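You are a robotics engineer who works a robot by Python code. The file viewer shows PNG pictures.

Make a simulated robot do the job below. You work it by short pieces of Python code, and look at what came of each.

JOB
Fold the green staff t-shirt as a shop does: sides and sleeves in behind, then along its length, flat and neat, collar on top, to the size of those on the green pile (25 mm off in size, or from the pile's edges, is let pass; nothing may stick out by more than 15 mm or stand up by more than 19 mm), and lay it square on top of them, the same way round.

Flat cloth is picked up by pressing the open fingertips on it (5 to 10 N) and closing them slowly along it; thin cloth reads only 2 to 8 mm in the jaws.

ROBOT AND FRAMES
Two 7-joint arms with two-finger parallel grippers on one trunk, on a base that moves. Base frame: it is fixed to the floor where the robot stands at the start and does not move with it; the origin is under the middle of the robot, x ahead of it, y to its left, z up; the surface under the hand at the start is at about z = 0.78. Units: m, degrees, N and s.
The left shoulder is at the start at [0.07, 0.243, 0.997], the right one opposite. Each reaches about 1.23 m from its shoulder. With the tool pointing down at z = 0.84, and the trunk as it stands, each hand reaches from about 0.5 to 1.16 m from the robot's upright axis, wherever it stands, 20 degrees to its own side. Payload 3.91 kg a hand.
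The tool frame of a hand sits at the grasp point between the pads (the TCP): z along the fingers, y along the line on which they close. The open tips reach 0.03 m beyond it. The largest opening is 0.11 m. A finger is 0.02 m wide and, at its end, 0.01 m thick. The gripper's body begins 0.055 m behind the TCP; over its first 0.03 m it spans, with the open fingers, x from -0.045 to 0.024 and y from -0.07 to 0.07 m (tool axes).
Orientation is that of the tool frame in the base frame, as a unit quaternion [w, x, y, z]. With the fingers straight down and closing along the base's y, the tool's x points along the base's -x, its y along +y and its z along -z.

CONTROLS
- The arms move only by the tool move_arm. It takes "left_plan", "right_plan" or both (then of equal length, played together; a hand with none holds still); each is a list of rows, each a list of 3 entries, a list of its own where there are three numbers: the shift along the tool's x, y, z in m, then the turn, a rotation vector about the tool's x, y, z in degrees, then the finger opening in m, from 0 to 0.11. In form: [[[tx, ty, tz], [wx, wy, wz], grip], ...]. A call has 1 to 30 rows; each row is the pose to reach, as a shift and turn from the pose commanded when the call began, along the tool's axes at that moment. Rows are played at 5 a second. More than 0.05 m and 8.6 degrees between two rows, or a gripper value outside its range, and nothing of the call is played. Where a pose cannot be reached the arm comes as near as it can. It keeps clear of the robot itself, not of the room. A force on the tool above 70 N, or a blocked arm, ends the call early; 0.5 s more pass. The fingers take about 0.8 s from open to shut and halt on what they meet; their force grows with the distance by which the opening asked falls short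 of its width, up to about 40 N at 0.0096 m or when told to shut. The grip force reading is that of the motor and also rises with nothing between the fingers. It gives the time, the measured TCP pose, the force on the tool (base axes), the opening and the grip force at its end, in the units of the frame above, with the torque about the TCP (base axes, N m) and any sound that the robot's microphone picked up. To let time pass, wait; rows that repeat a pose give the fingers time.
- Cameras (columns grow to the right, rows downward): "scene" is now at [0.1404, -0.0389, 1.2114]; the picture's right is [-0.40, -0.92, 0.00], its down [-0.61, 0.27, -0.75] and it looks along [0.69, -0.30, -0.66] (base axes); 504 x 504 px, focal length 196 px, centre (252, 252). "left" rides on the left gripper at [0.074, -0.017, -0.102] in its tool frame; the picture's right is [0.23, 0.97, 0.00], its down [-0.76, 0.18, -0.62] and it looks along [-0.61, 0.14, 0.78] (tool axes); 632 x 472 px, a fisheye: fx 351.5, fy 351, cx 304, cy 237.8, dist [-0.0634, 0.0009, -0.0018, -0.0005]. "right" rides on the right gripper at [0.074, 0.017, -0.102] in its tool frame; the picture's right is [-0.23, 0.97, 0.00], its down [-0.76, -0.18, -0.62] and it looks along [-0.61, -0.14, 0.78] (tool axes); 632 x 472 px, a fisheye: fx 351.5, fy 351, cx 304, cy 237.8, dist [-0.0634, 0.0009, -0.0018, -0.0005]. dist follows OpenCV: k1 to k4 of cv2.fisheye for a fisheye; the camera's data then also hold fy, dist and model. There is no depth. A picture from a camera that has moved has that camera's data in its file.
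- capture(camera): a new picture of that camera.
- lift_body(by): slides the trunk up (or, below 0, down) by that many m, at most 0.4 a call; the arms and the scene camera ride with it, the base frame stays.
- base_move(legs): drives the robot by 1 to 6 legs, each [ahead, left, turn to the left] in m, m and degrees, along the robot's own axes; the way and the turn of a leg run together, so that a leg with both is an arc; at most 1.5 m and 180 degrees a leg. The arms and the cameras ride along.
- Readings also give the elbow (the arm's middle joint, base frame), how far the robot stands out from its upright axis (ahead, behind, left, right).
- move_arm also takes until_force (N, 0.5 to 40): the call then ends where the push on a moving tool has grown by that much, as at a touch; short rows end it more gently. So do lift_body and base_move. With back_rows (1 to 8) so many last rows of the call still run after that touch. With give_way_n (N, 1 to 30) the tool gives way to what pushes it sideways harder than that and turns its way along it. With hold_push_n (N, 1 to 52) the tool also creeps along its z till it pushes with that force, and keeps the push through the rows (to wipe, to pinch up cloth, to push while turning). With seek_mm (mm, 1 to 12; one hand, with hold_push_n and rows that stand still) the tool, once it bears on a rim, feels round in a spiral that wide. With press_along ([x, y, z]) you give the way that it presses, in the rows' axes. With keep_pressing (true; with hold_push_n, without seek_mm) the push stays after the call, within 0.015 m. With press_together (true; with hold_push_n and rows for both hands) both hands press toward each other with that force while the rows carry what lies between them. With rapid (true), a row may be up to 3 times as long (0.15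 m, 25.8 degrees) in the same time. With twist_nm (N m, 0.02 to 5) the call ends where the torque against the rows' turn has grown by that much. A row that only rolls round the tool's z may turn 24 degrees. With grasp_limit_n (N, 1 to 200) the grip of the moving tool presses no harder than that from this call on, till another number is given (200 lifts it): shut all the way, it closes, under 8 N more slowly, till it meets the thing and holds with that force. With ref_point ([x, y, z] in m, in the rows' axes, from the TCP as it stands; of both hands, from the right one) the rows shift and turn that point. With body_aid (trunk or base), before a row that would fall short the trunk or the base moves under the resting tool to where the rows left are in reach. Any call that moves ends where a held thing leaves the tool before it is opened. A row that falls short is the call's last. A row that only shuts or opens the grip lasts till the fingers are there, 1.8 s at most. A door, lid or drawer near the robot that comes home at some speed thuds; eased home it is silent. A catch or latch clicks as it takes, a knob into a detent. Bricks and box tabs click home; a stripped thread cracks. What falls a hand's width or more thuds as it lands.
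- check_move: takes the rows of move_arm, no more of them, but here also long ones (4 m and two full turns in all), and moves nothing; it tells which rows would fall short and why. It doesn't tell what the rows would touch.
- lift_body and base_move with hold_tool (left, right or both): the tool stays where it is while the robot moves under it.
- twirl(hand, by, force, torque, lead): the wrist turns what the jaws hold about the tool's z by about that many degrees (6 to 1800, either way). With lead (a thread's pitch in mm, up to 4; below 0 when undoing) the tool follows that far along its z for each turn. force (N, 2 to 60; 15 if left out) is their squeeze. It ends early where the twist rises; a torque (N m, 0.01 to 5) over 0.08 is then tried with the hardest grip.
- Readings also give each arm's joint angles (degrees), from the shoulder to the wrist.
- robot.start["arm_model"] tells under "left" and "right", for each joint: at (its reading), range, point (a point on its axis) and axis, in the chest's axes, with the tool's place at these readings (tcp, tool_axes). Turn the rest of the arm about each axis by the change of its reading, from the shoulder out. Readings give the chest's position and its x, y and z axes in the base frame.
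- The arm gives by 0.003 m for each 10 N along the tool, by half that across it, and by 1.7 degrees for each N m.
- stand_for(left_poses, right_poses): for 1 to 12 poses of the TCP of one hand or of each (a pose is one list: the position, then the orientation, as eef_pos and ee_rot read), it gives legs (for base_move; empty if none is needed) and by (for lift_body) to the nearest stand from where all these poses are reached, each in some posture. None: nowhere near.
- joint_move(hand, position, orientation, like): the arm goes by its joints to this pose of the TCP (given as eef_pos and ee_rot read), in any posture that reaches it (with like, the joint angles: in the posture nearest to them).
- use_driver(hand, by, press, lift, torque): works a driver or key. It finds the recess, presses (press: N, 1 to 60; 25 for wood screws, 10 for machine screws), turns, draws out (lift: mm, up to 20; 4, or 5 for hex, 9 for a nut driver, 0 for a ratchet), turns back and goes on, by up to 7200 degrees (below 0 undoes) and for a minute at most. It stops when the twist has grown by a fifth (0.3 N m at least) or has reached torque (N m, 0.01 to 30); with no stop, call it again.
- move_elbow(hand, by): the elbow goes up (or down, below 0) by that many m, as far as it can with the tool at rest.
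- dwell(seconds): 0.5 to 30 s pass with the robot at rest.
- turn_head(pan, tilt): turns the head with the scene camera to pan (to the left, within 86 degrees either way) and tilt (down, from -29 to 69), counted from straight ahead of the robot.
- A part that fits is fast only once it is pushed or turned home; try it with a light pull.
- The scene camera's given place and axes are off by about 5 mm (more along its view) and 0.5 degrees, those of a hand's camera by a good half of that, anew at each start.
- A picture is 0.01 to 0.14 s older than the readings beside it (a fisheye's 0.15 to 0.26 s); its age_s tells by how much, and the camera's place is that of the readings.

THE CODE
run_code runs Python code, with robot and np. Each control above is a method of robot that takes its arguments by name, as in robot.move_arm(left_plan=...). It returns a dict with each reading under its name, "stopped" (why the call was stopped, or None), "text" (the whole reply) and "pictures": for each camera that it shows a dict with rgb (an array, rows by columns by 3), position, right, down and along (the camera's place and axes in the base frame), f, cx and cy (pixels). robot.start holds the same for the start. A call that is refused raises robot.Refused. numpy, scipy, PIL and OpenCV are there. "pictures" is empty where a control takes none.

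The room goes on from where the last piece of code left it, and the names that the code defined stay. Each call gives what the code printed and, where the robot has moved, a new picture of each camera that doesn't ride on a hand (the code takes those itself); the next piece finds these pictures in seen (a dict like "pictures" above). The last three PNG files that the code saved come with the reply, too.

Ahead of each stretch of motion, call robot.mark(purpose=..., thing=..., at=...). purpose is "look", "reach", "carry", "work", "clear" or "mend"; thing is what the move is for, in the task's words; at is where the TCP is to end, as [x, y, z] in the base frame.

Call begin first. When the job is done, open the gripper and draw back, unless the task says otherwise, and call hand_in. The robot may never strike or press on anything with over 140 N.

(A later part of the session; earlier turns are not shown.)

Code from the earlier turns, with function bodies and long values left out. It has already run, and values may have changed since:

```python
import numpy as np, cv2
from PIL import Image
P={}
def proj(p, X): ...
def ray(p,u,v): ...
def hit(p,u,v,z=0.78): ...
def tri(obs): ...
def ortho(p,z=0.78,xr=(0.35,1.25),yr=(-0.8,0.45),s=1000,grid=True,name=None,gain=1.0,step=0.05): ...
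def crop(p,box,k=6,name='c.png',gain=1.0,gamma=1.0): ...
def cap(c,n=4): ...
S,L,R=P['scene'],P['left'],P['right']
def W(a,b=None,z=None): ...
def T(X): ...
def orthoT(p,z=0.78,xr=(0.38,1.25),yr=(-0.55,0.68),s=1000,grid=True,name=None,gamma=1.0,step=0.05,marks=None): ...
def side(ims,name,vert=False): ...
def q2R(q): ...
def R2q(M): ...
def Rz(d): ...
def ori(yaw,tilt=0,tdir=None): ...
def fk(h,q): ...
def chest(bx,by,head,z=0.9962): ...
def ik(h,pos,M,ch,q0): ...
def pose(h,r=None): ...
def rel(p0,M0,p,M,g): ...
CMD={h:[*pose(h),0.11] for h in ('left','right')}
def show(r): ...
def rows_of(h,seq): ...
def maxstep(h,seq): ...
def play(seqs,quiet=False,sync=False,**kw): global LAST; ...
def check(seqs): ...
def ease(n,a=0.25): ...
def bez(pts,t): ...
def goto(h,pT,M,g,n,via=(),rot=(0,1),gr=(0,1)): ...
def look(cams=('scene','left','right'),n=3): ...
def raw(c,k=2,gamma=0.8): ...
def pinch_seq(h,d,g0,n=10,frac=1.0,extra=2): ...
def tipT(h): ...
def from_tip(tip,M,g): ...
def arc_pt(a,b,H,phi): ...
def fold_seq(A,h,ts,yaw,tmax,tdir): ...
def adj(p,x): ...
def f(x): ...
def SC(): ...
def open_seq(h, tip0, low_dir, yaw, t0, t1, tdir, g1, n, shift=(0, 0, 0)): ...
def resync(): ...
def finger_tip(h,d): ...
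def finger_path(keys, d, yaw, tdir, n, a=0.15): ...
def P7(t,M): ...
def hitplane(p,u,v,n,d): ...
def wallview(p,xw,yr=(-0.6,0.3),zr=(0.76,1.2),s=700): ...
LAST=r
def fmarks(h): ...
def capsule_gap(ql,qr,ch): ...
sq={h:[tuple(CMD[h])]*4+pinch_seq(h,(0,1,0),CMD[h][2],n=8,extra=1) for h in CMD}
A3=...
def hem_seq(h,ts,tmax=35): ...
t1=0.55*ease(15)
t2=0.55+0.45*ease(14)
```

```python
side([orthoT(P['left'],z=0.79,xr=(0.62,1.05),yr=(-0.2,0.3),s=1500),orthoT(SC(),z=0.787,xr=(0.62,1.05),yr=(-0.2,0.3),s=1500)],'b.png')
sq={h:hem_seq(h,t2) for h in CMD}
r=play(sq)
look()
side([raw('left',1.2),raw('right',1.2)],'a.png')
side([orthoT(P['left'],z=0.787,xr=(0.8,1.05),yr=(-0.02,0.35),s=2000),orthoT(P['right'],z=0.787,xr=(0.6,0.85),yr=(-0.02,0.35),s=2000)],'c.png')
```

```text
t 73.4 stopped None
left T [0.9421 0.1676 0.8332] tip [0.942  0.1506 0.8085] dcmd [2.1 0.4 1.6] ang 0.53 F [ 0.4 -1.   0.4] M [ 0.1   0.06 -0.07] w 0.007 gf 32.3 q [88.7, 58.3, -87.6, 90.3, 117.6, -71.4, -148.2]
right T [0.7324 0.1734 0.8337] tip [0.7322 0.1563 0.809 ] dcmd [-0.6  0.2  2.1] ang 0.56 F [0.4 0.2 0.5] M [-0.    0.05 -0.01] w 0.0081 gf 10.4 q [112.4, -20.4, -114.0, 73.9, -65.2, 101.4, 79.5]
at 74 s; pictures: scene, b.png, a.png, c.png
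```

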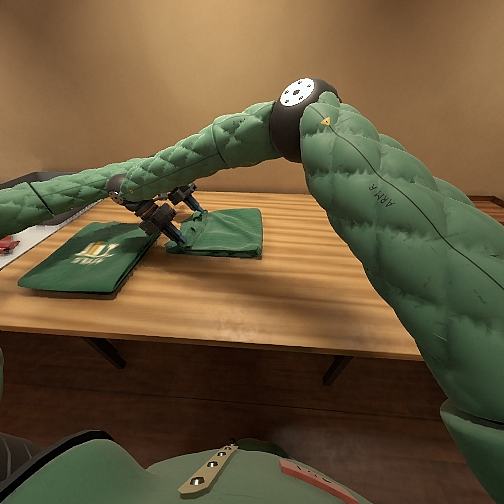

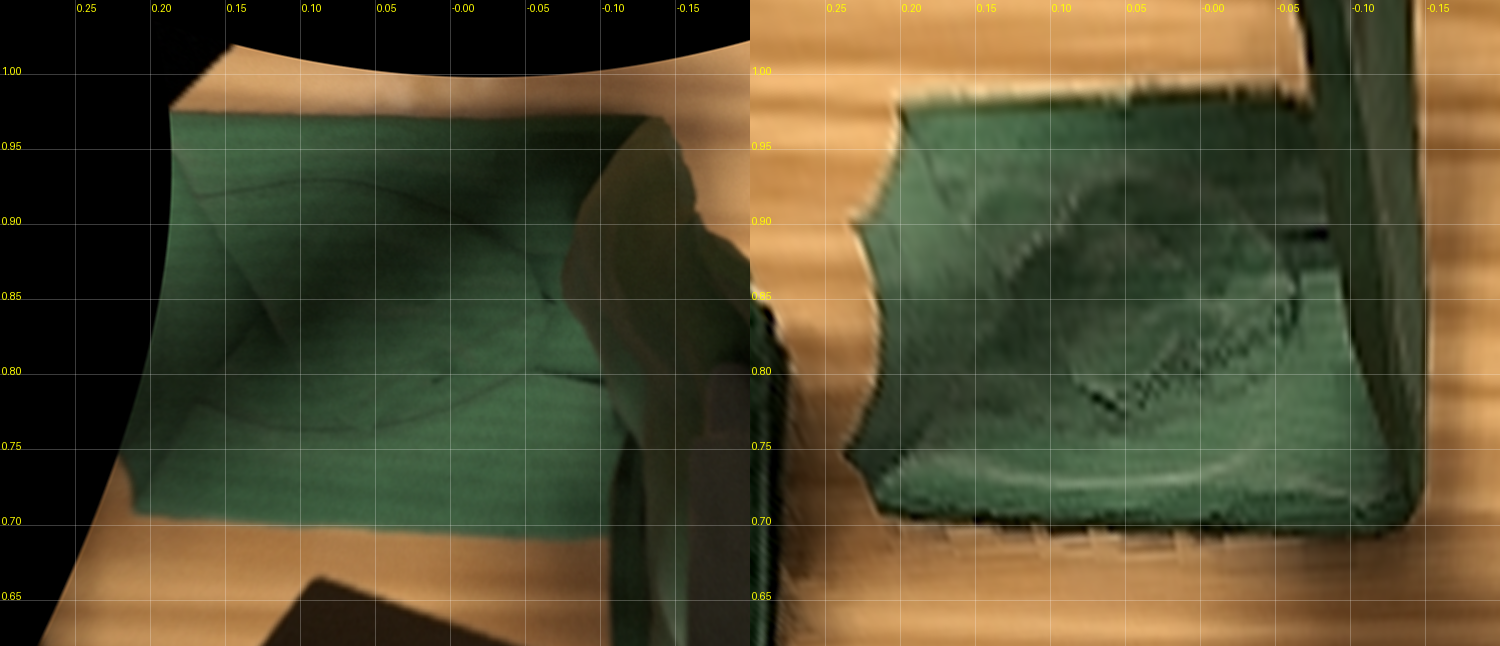

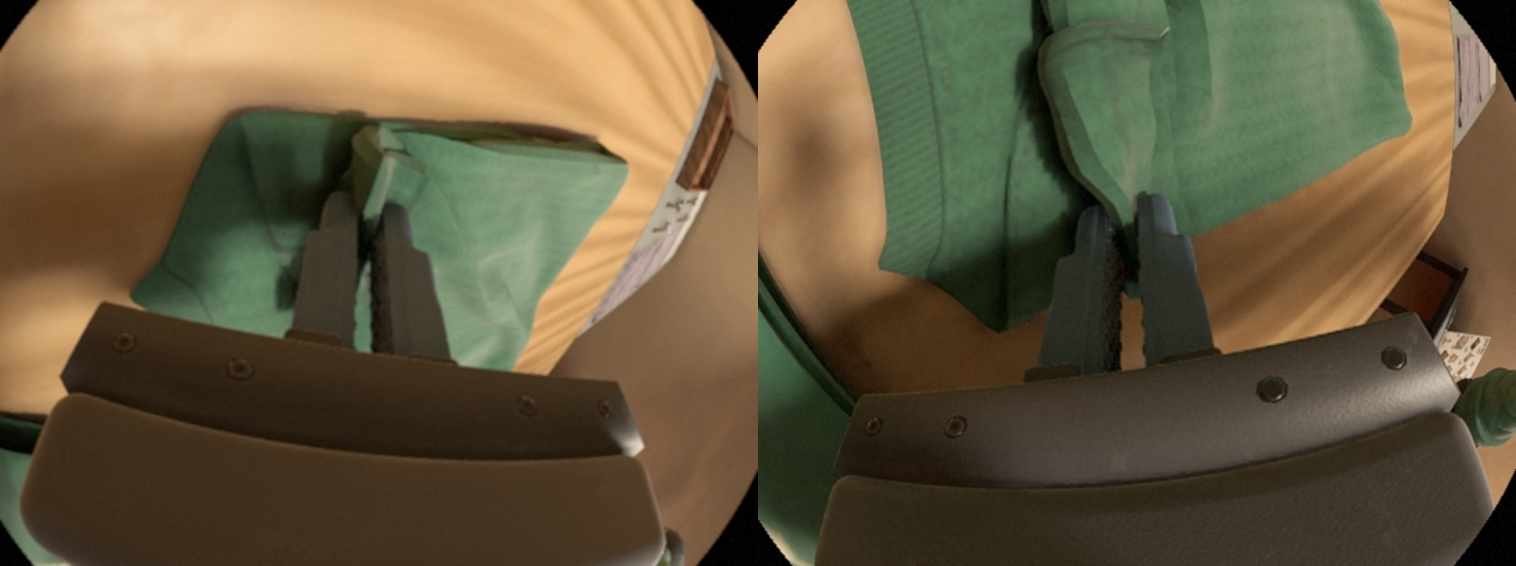

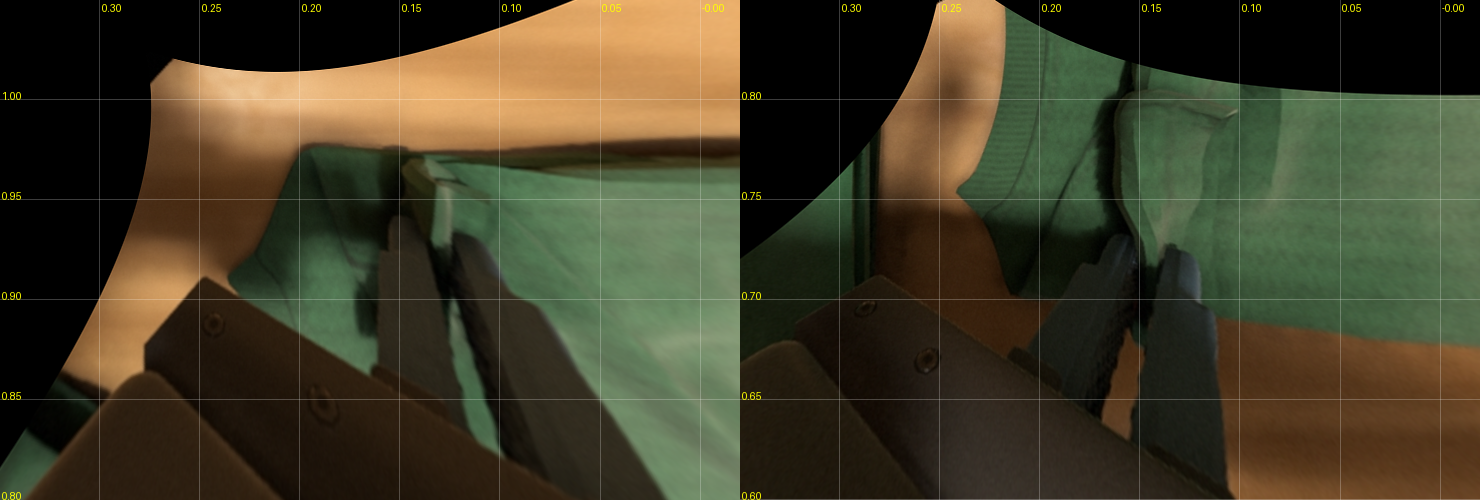

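```python
crop(P['scene'],(150,180,290,275),10,'c1.png',gamma=0.8)
side([orthoT(P['left'],z=0.80,xr=(0.62,1.05),yr=(-0.2,0.3),s=1500),orthoT(SC(),z=0.795,xr=(0.62,1.05),yr=(-0.2,0.3),s=1500)],'b.png')
side([orthoT(P['right'],z=0.805,xr=(0.62,1.05),yr=(-0.2,0.3),s=1500)],'c.png')
print(LAST['text'])
```

```text
t: 73.4
left_eef_pos: [0.9559, -0.0436, 0.8332]
left_ee_rot: [0.295, 0.949, -0.107, -0.035]
left_contact_force: [0.2, -1.1, 0.4]
left_moment: [0.11, 0.04, -0.07]
left_gripper_width: 0.007
left_gripper_force: 32.3
left_joint angles: [88.7, 58.3, -87.6, 90.3, 117.6, -71.4, -148.2]
left_elbow: [0.615, 0.412, 0.991]
right_eef_pos: [0.7526, 0.0081, 0.8337]
right_ee_rot: [0.295, 0.949, -0.105, -0.036]
right_contact_force: [0.4, 0.1, 0.5]
right_moment: [0.01, 0.05, -0.01]
right_gripper_width: 0.0081
right_gripper_force: 10.4
right_joint angles: [112.4, -20.4, -114.0, 73.9, -65.2, 101.4, 79.5]
right_elbow: [0.547, -0.306, 1.171]
left joints allow a turn about the tool's z of: [20.0, -340.0]
right joints allow a turn about the tool's z of: [10.0, -250.0]
trunk travel left (down, up): [-0.442, 0.498]
robot x, y, heading: [0.0464, -0.127, -17.3]
stands out: [0.94, 0.27, 0.77, 0.32]
chest position: [0.0557, -0.1237, 0.9956]
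chest axes: [[0.955, -0.2965, -0.0098], [0.2964, 0.955, -0.0061], [0.0112, 0.0029, 0.9999]]
head pan, tilt: [8.0, 40.0]
at 74 s; pictures: c1.png, b.png, c.png
```

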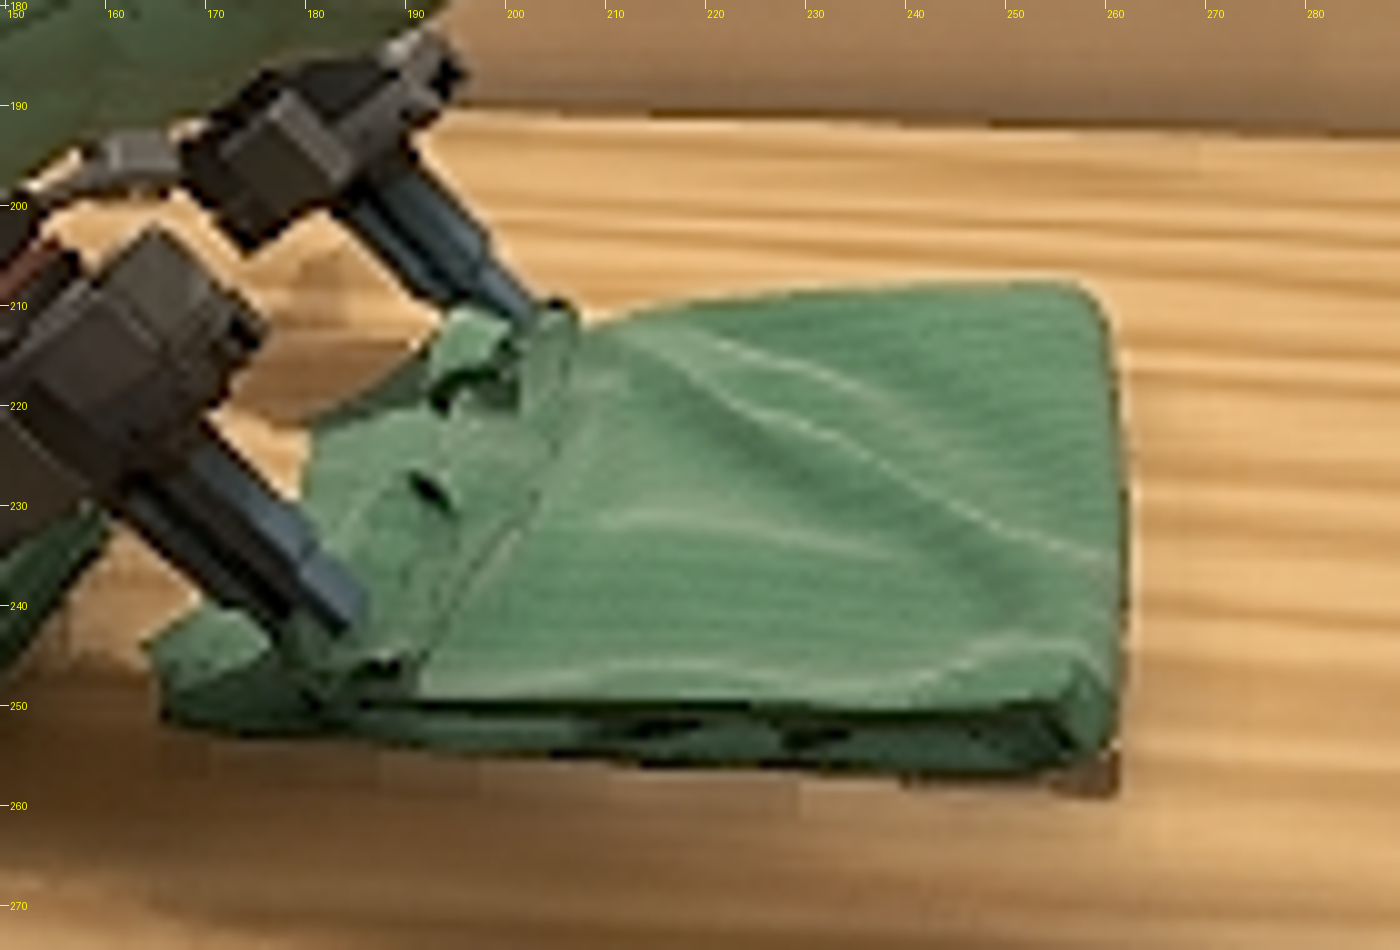

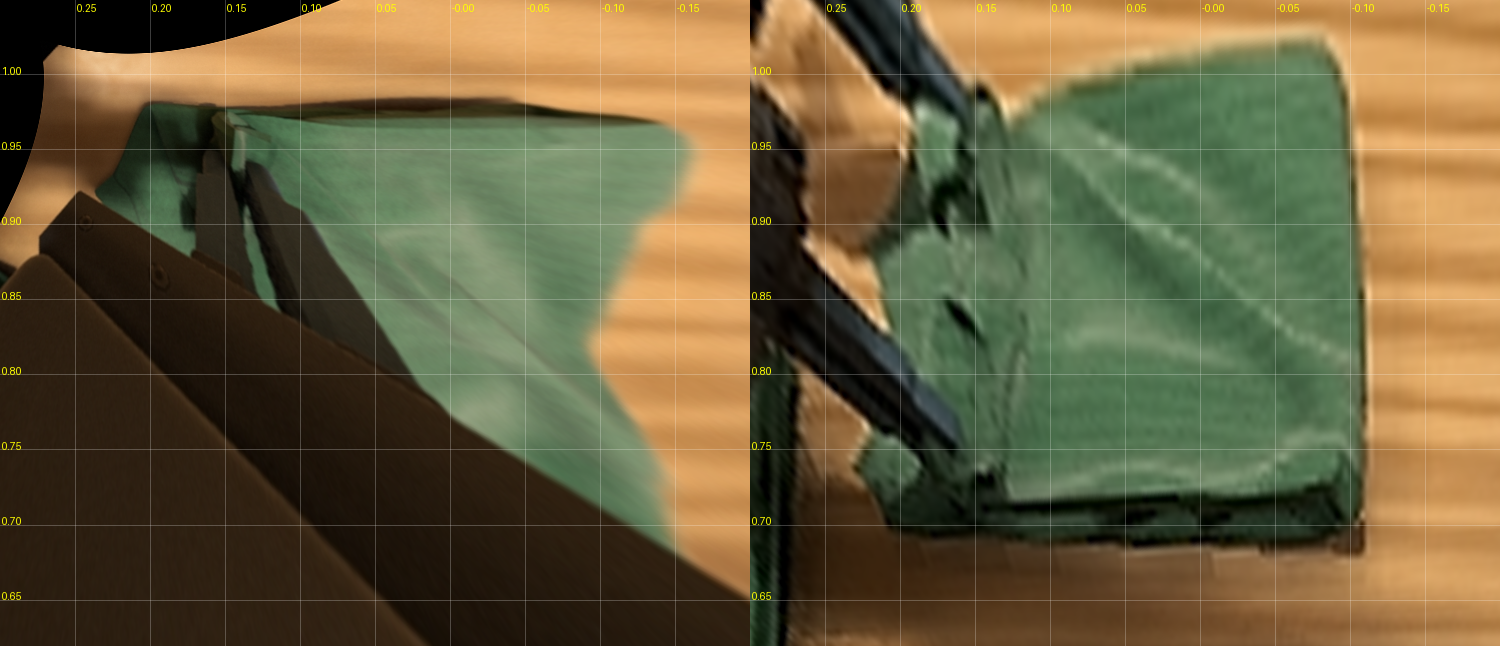

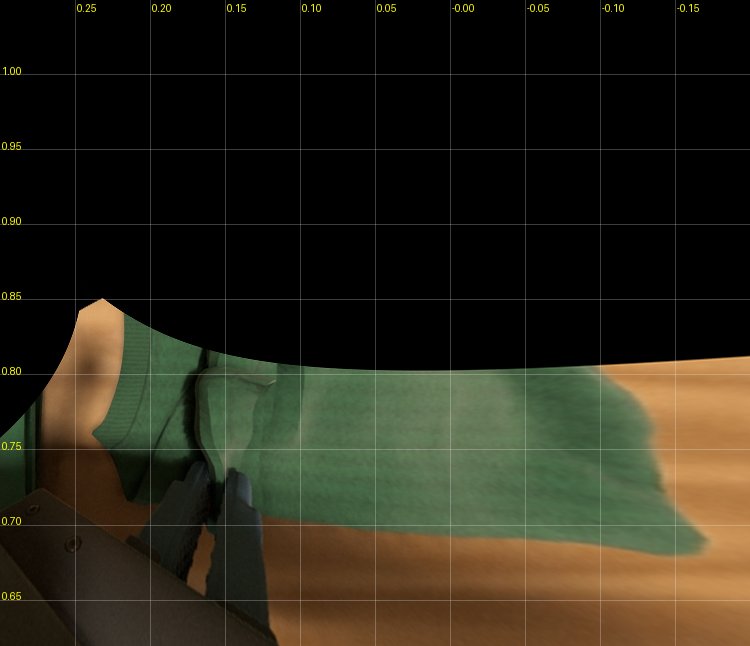

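```python
resync()
robot.mark(purpose='clear',thing='green staff t-shirt: let go of the hem',at=W(0.942,0.145,0.84).tolist())
sq={h:open_seq(h,tipT(h),(0,1,0),-180,35,18,-90,0.058,6,shift=(0,0.008,-0.003)) for h in CMD}
r=play(sq)
look()
side([raw('left',1.2),raw('right',1.2)],'a.png')
side([orthoT(P['left'],z=0.803,xr=(0.82,1.02),yr=(0.04,0.28),s=3200,gamma=0.7,step=0.02),orthoT(P['right'],z=0.803,xr=(0.63,0.83),yr=(0.04,0.28),s=3200,gamma=0.7,step=0.02)],'b.png')
crop(P['scene'],(150,180,290,275),10,'c1.png',gamma=0.8)
print(finger_tip('left',(0,-1,0)),finger_tip('right',(0,-1,0)))
```

```text
t 75.4 stopped None
left T [0.9419 0.1433 0.842 ] tip [0.942  0.1339 0.8135] dcmd [-0.   1.1 -0.4] ang 0.31 F [-0.  -0.3 -0.2] M [ 0.03 -0.    0.  ] w 0.0585 gf 0.1 q [94.0, 54.0, -91.7, 92.2, 105.3, -78.8, -138.2]
right T [0.7327 0.1487 0.8429] tip [0.7327 0.1392 0.8144] dcmd [0.5 0.8 0. ] ang 0.49 F [ 0.   0.7 -0.1] M [-0.09  0.02  0.  ] w 0.0581 gf 0.0 q [112.1, -11.0, -109.3, 83.6, -67.4, 88.6, 82.3]
[0.94195053 0.10534198 0.82279836] [0.73223678 0.11107369 0.82330449]
at 75 s; pictures: scene, a.png, b.png, c1.png
```

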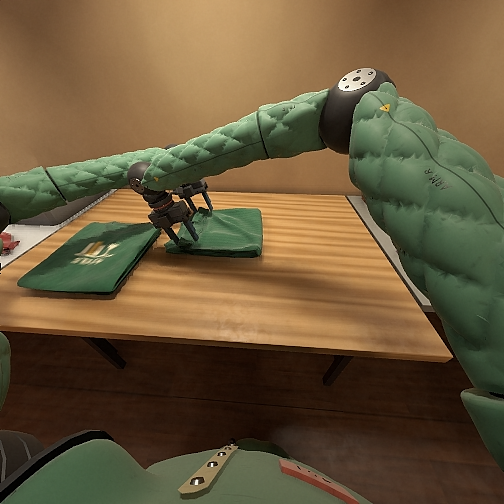

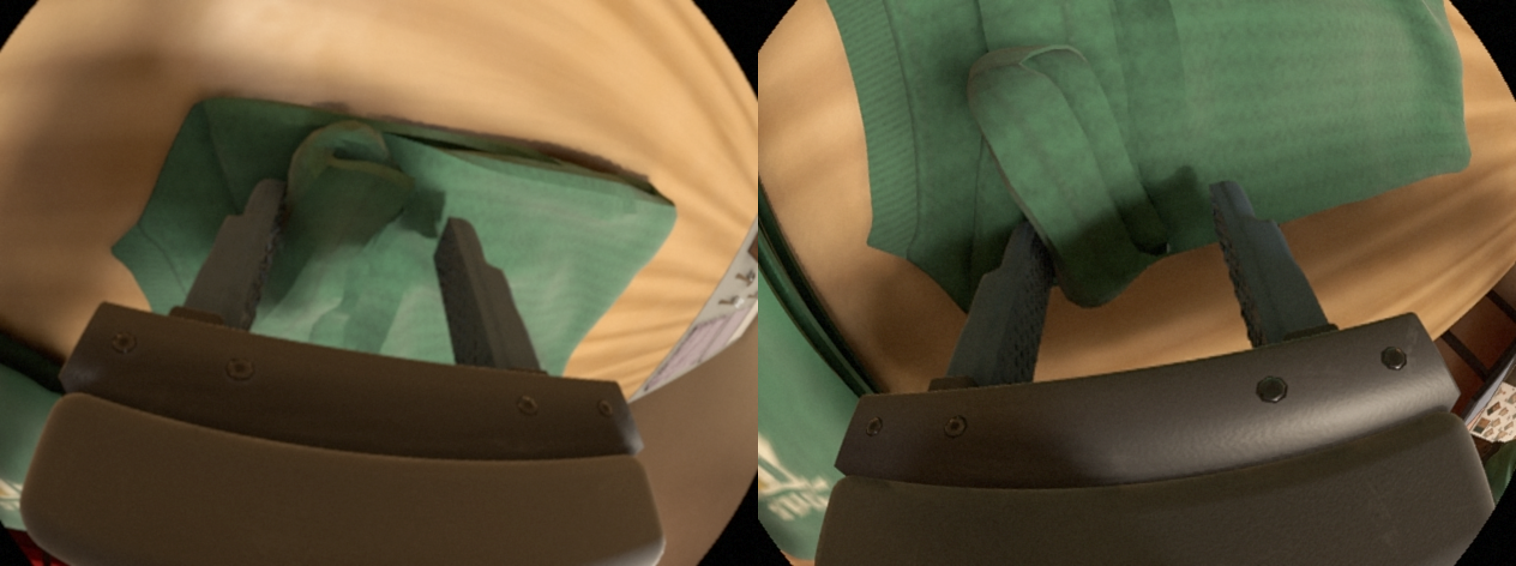

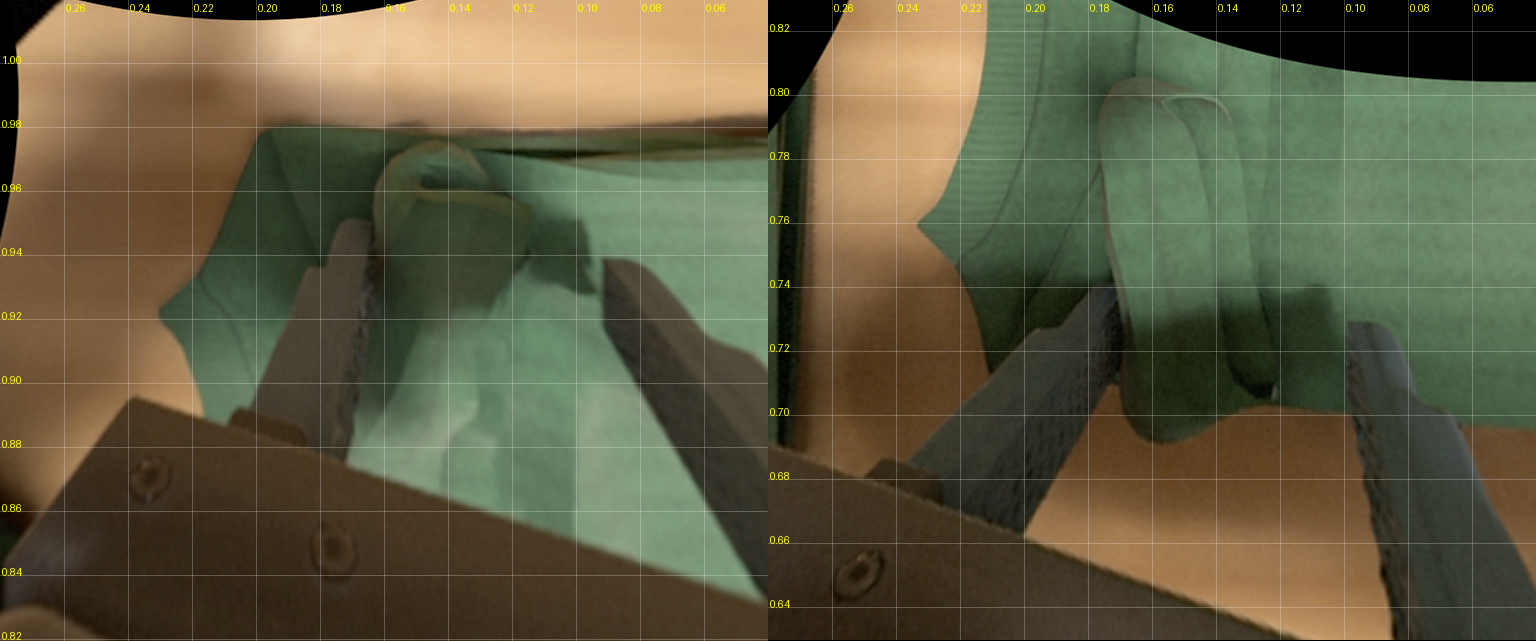

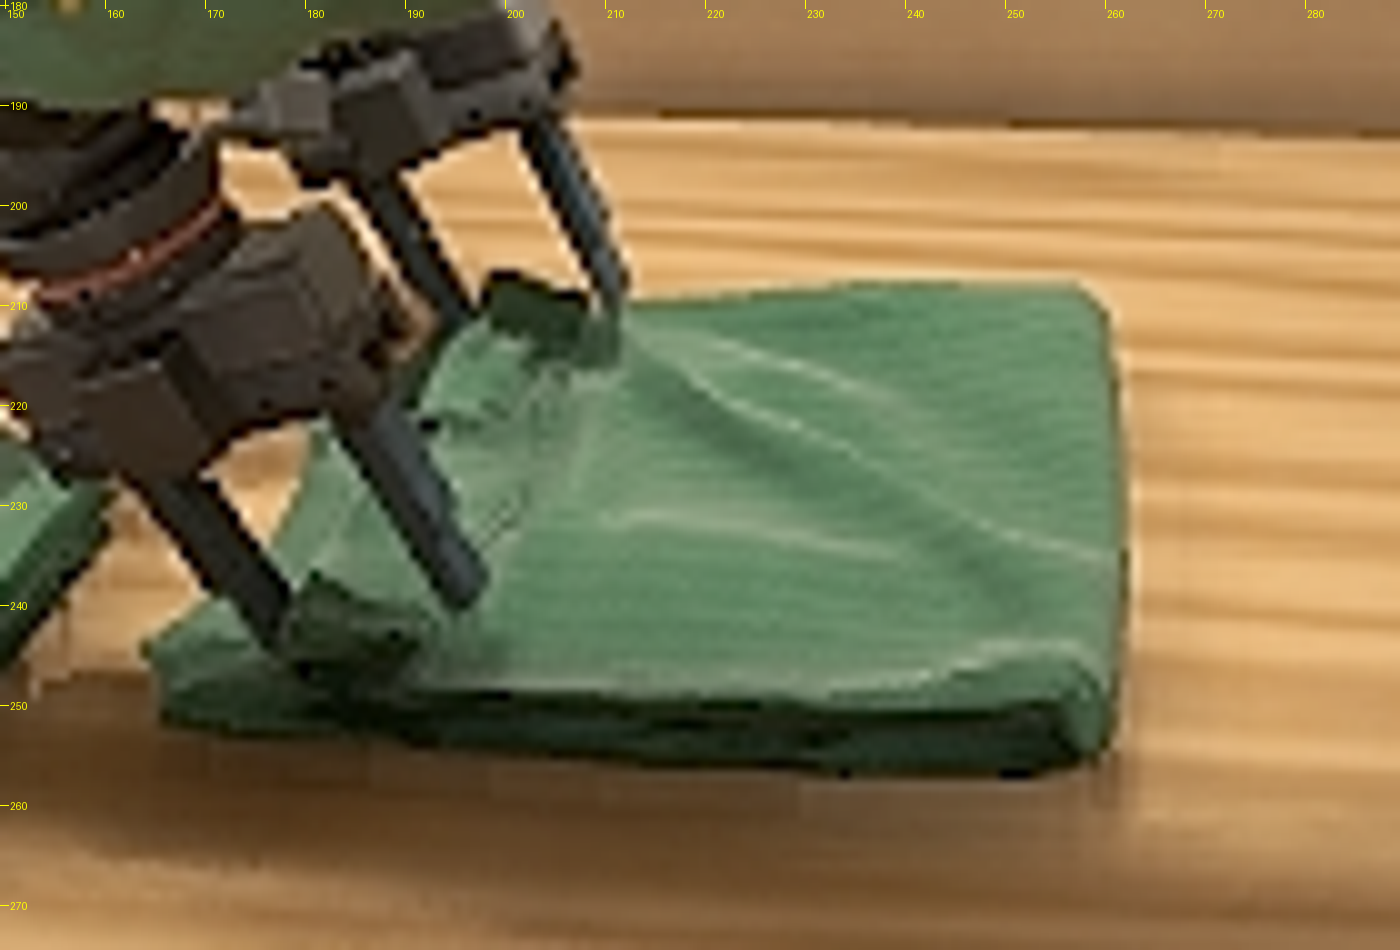

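```python
fl,fr=finger_tip('left',(0,-1,0)),finger_tip('right',(0,-1,0))
sq={'left':finger_path([(0,*fl,18,.058),(0.25,0.940,0.108,0.8075,2,.058),(0.52,0.940,0.155,0.802,-6,.055),(0.85,0.940,0.208,0.799,-10,.042),(1,0.938,0.212,0.83,-4,.042)],(0,-1,0),-180,-90,18),
    'right':finger_path([(0,*fr,18,.058),(0.25,0.733,0.114,0.8075,2,.058),(0.52,0.733,0.16,0.802,-6,.055),(0.85,0.733,0.213,0.799,-10,.042),(1,0.733,0.217,0.83,-4,.042)],(0,-1,0),-180,-90,18)}
check(sq)
robot.mark(purpose='work',thing='green staff t-shirt: brush the hem flat',at=sq['left'][-1][0].tolist())
r=play(sq)
look()
side([raw('left',1.2),raw('right',1.2)],'a.png')
side([orthoT(P['left'],z=0.795,xr=(0.80,1.02),yr=(0.06,0.30),s=3200,gamma=0.7,step=0.02),orthoT(P['right'],z=0.795,xr=(0.63,0.85),yr=(0.06,0.30),s=3200,gamma=0.7,step=0.02)],'b.png')
crop(P['scene'],(140,180,280,275),10,'c1.png',gamma=0.8)
```

```text
left max step [0.013 4.314] 18
right max step [0.013 4.314] 18
every row is in reach
t 79.7 stopped None
left T [0.9382 0.2316 0.8607] tip [0.9382 0.2336 0.8308] dcmd [ 0.2  0.8 -0.7] ang 0.27 F [-0.1 -0.   0.1] M [0.01 0.   0.  ] w 0.0414 gf 0.1 q [101.6, 54.9, -99.5, 92.3, 93.1, -92.0, -138.5]
right T [0.7331 0.2356 0.8608] tip [0.7331 0.2376 0.8309] dcmd [ 0.1 -0.2 -0.6] ang 0.36 F [-0.5  0.2 -0.3] M [-0.02 -0.04 -0.01] w 0.044 gf 0.0 q [107.7, -10.5, -101.9, 81.6, -70.4, 74.0, 83.4]
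at 80 s; pictures: scene, a.png, b.png, c1.png
```

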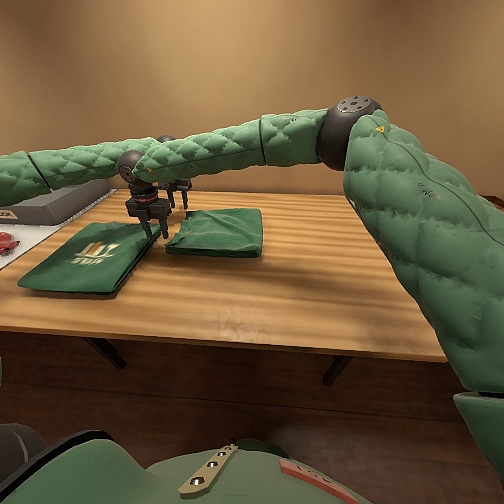

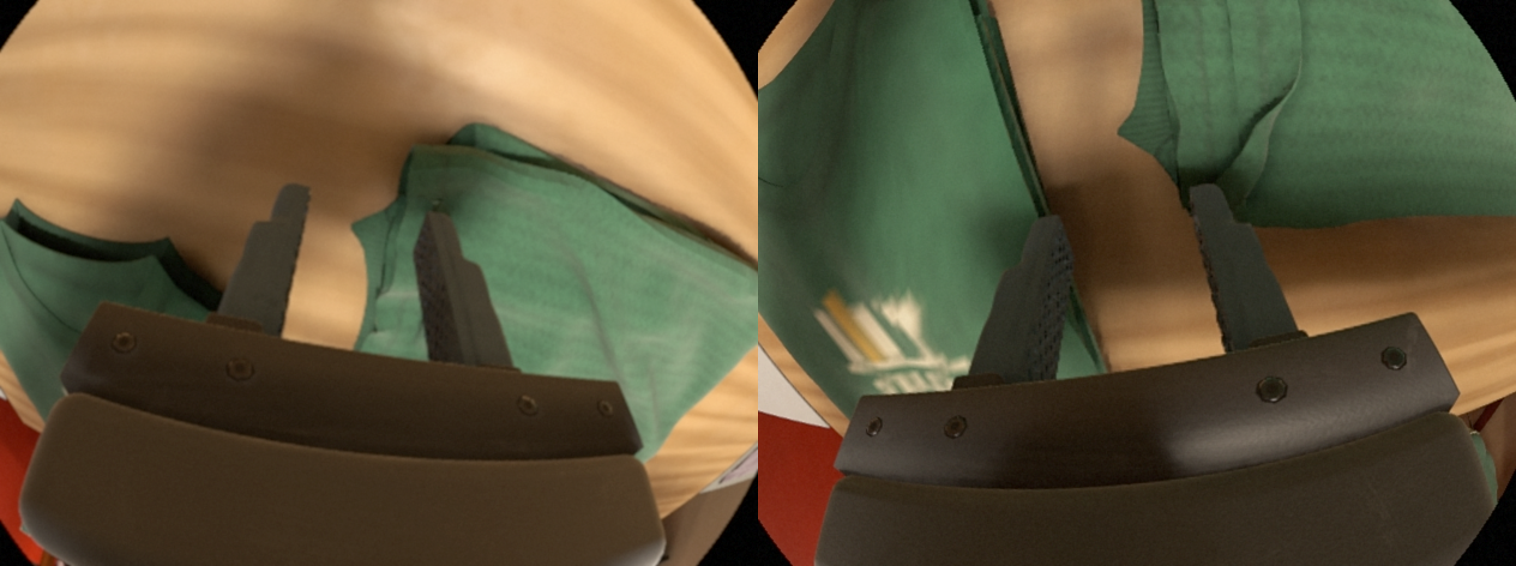

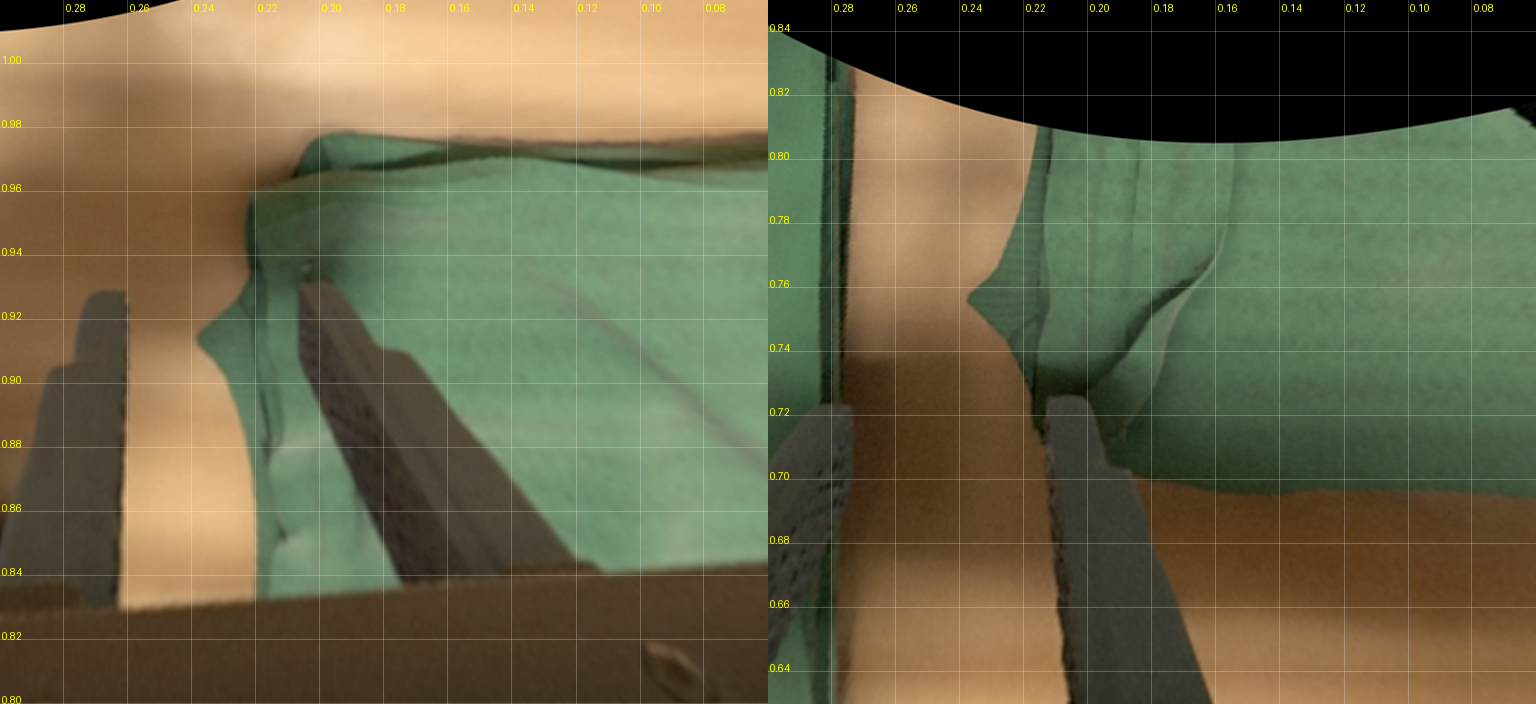

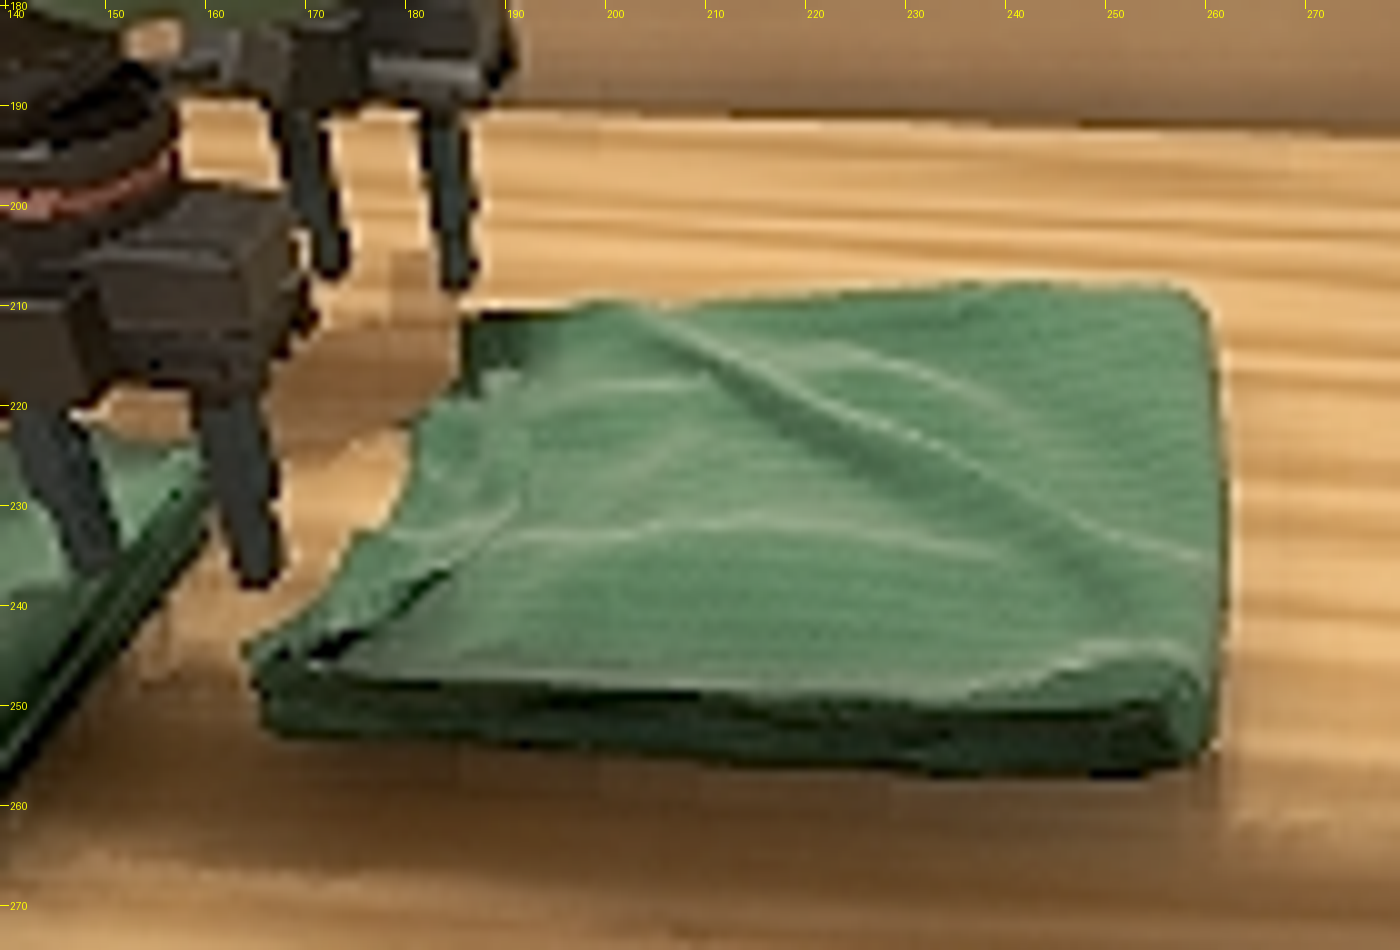

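```python
side([orthoT(p,z=0.0,xr=(-0.8,1.2),yr=(-0.6,1.6),s=230,step=0.2,gamma=0.6) for p in (P['scene'],P['left'],P['right'])],'a.png')
def unfish(p,yaw,pitch,f=300,n=600,gamma=0.6):
    al=W(np.cos(np.radians(yaw))*np.cos(np.radians(pitch)),np.sin(np.radians(yaw))*np.cos(np.radians(pitch)),-np.sin(np.radians(pitch)))
    ri=np.cross(al,[0,0,1.]); ri/=np.linalg.norm(ri); dn=np.cross(al,ri)
    U,V=np.meshgrid(np.arange(n)-n/2,np.arange(n)-n/2)
    X=np.array(p['position'])+al+U[...,None]/f*ri+V[...,None]/f*dn
    u,v=proj(p,X); im=cv2.remap(p['rgb'],u.astype(np.float32),v.astype(np.float32),cv2.INTER_CUBIC)
    return Image.fromarray((255*(im/255.)**gamma).astype(np.uint8))
side([unfish(P['right'],130,20),unfish(P['left'],140,20),unfish(L,80,40)],'b.png')
raw('scene',2,0.55).save('c.png')
```

```text
at 80 s; pictures: a.png, b.png, c.png
```

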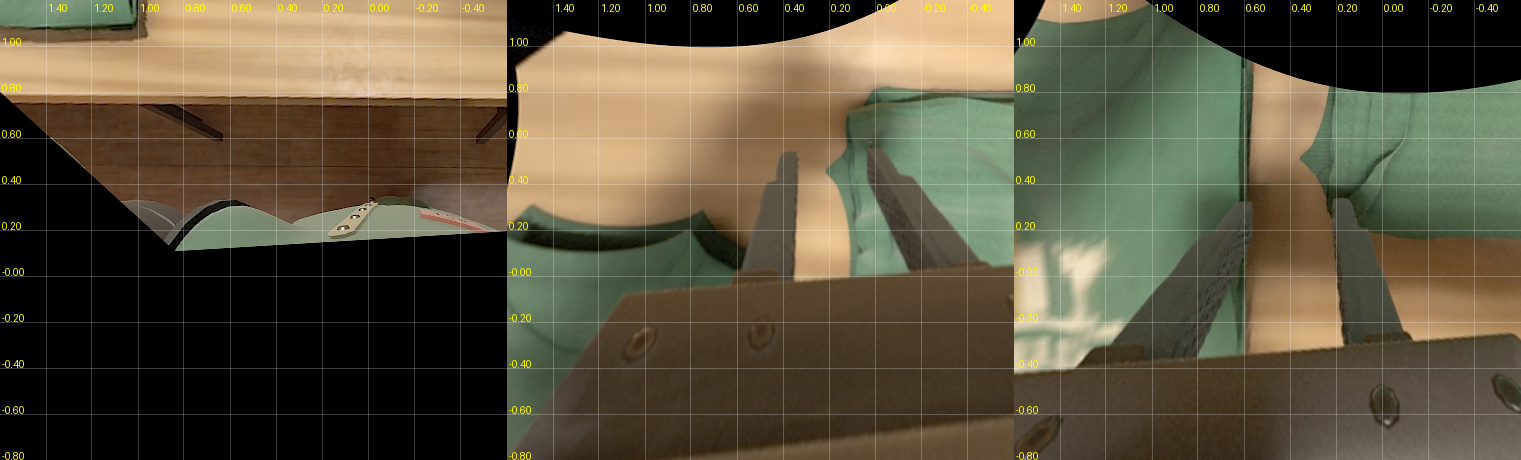

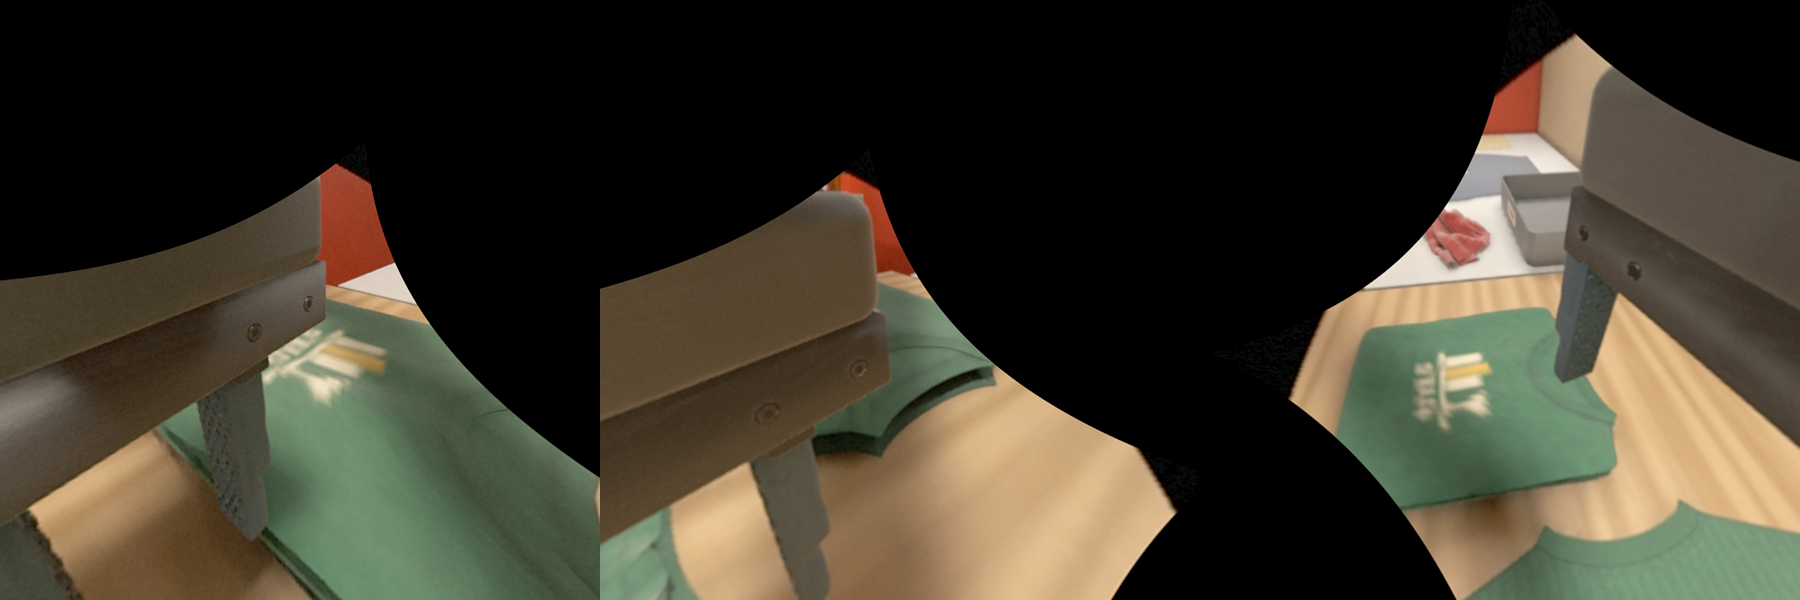

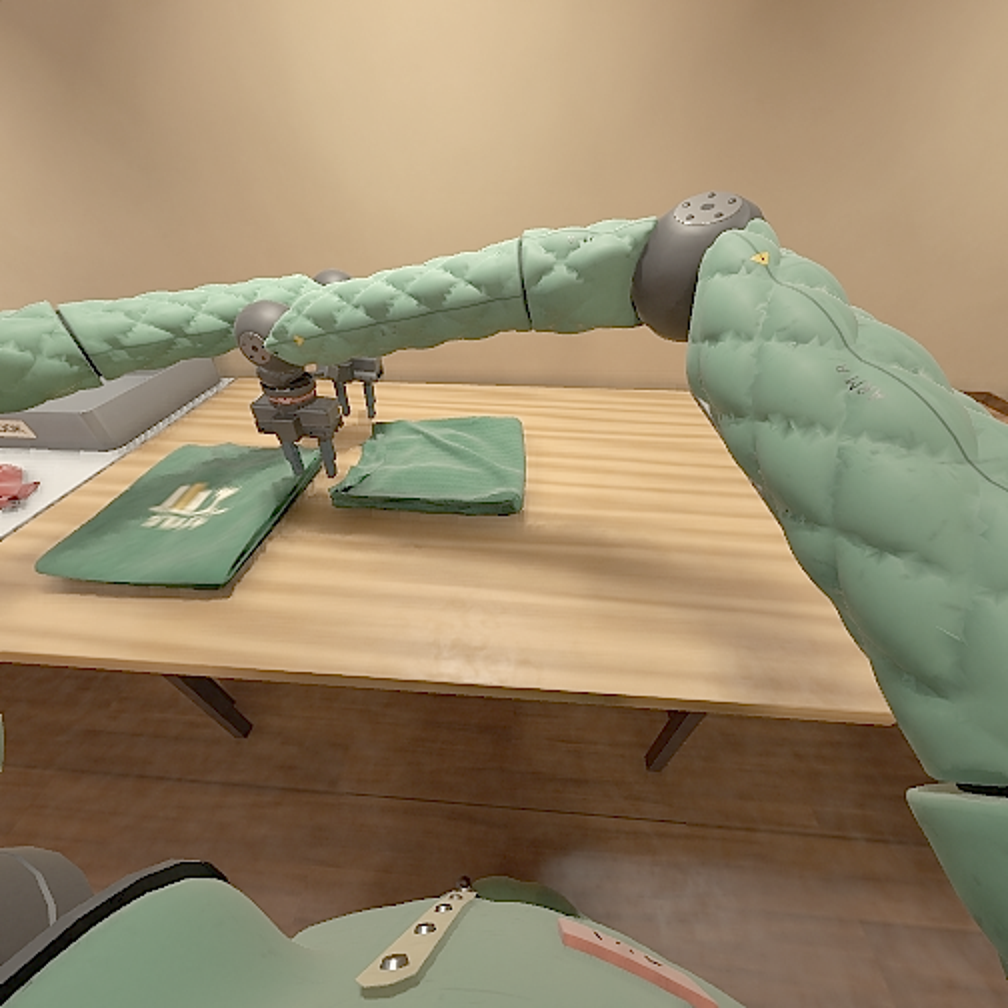

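```python
ch=chest(0.075,0.39,0)
ql,qr=LAST['left_joint angles'],LAST['right_joint angles']
for a,b,yaw,tl,td in [((0.938,0.18,0.82),(0.733,0.18,0.82),-180,8,-90),((0.938,0.05,1.1),(0.733,0.05,1.1),-180,0,-90),((0.74,0.35,1.13),(0.595,0.205,1.13),-135,0,-90),((0.51,0.52,1.13),(0.51,0.315,1.13),-90,0,180),((0.80,0.52,0.86),(0.80,0.315,0.86),-90,35,180),((0.9,0.52,0.86),(0.9,0.315,0.86),-90,-8,180)]:
    ql,e1=ik('left',W(a),ori(yaw,tl,td),ch,ql); qr,e2=ik('right',W(b),ori(yaw,tl,td),ch,qr)
    print(a,ql.round(0),round(e1,1),qr.round(0),round(e2,1),round(capsule_gap(ql,qr,ch),3))
d=np.array([0.075-0.073,0.39+0.114,0]); hd=-4.6; dl=Rz(-(hd+2.3))@d; print(dl)
robot.mark(purpose='reach',thing='green staff t-shirt: collar end, from in front of the green pile',at=W(0.938,0.19,0.83).tolist())
r=robot.base_move(legs=[[float(dl[0]),float(dl[1]),4.6]],hold_tool='both'); LAST=r; show(r)
print(r['robot x, y, heading'],T(r['robot x, y, heading'][:2]+[0]),r['stands out'])
r=robot.turn_head(pan=-10,tilt=40); LAST=r
resync()
look()
side([raw('left',1.2),raw('right',1.2)],'a.png')
orthoT(SC(),z=0.80,xr=(0.45,1.05),yr=(-0.2,0.62),s=1700,name='b.png',gamma=0.75)
crop(P['scene'],(160,170,400,300),6,'c1.png',gamma=0.7)
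```

```text
(0.938, 0.18, 0.82) [  92.    4.  -94.   68.   98.  -81. -117.] 0.0 [ 115.   46. -121.  119.  -82.   79.   67.] 0.0 0.052
(0.938, 0.05, 1.1) [ 109.  -22.  -88.   26.  103. -104. -130.] 0.0 [ 131.   59. -110.  109.  -65.   99.   48.] 0.0 0.028
(0.74, 0.35, 1.13) [120.  24. -93.  98. 119. -95. -60.] 0.0 [132.  52. -98. 124. -54.  97.  27.] 0.0 0.052
(0.51, 0.52, 1.13) [137.  47. -97. 131. 133. -91.  -9.] 0.0 [128.  42. -87. 129. -50.  93.  -0.] 0.0 0.052
(0.8, 0.52, 0.86) [ 105.   33. -110.   92.  131.  -99.  -35.] 0.0 [  98.   30. -100.   91.  -52.  102.  -29.] 0.0 0.052
(0.9, 0.52, 0.86) [ 108.   35. -111.   97.   97.  -75.  -30.] 0.0 [ 102.   32. -102.   96.  -87.   80.  -27.] 0.0 0.052
[-0.01822803  0.50367424  0.        ]
t 91.0 stopped None
left T [0.938  0.2466 0.8618] tip [0.9381 0.2487 0.8319] dcmd [ 0.  15.7  0.4] ang 0.15 F [-0.1  0.4 -0.2] M [-0.04  0.01  0.  ] w 0.0414 gf 0.0 q [98.7, 6.1, -96.3, 71.4, 97.5, -91.0, -115.5]
right T [0.7338 0.2504 0.8612] tip [0.7338 0.2523 0.8313] dcmd [ 0.8 14.5 -0.2] ang 0.37 F [-0.3  0.3  0. ] M [-0.07 -0.02 -0.01] w 0.044 gf 0.2 q [114.1, 46.5, -111.6, 119.7, -76.6, 75.3, 68.6]
[0.1569, 0.3818, -12.4] [0.06912409 0.40695296 0.        ] [0.96, 0.27, 0.34, 0.7]
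at 92 s; pictures: scene, a.png, b.png, c1.png
```

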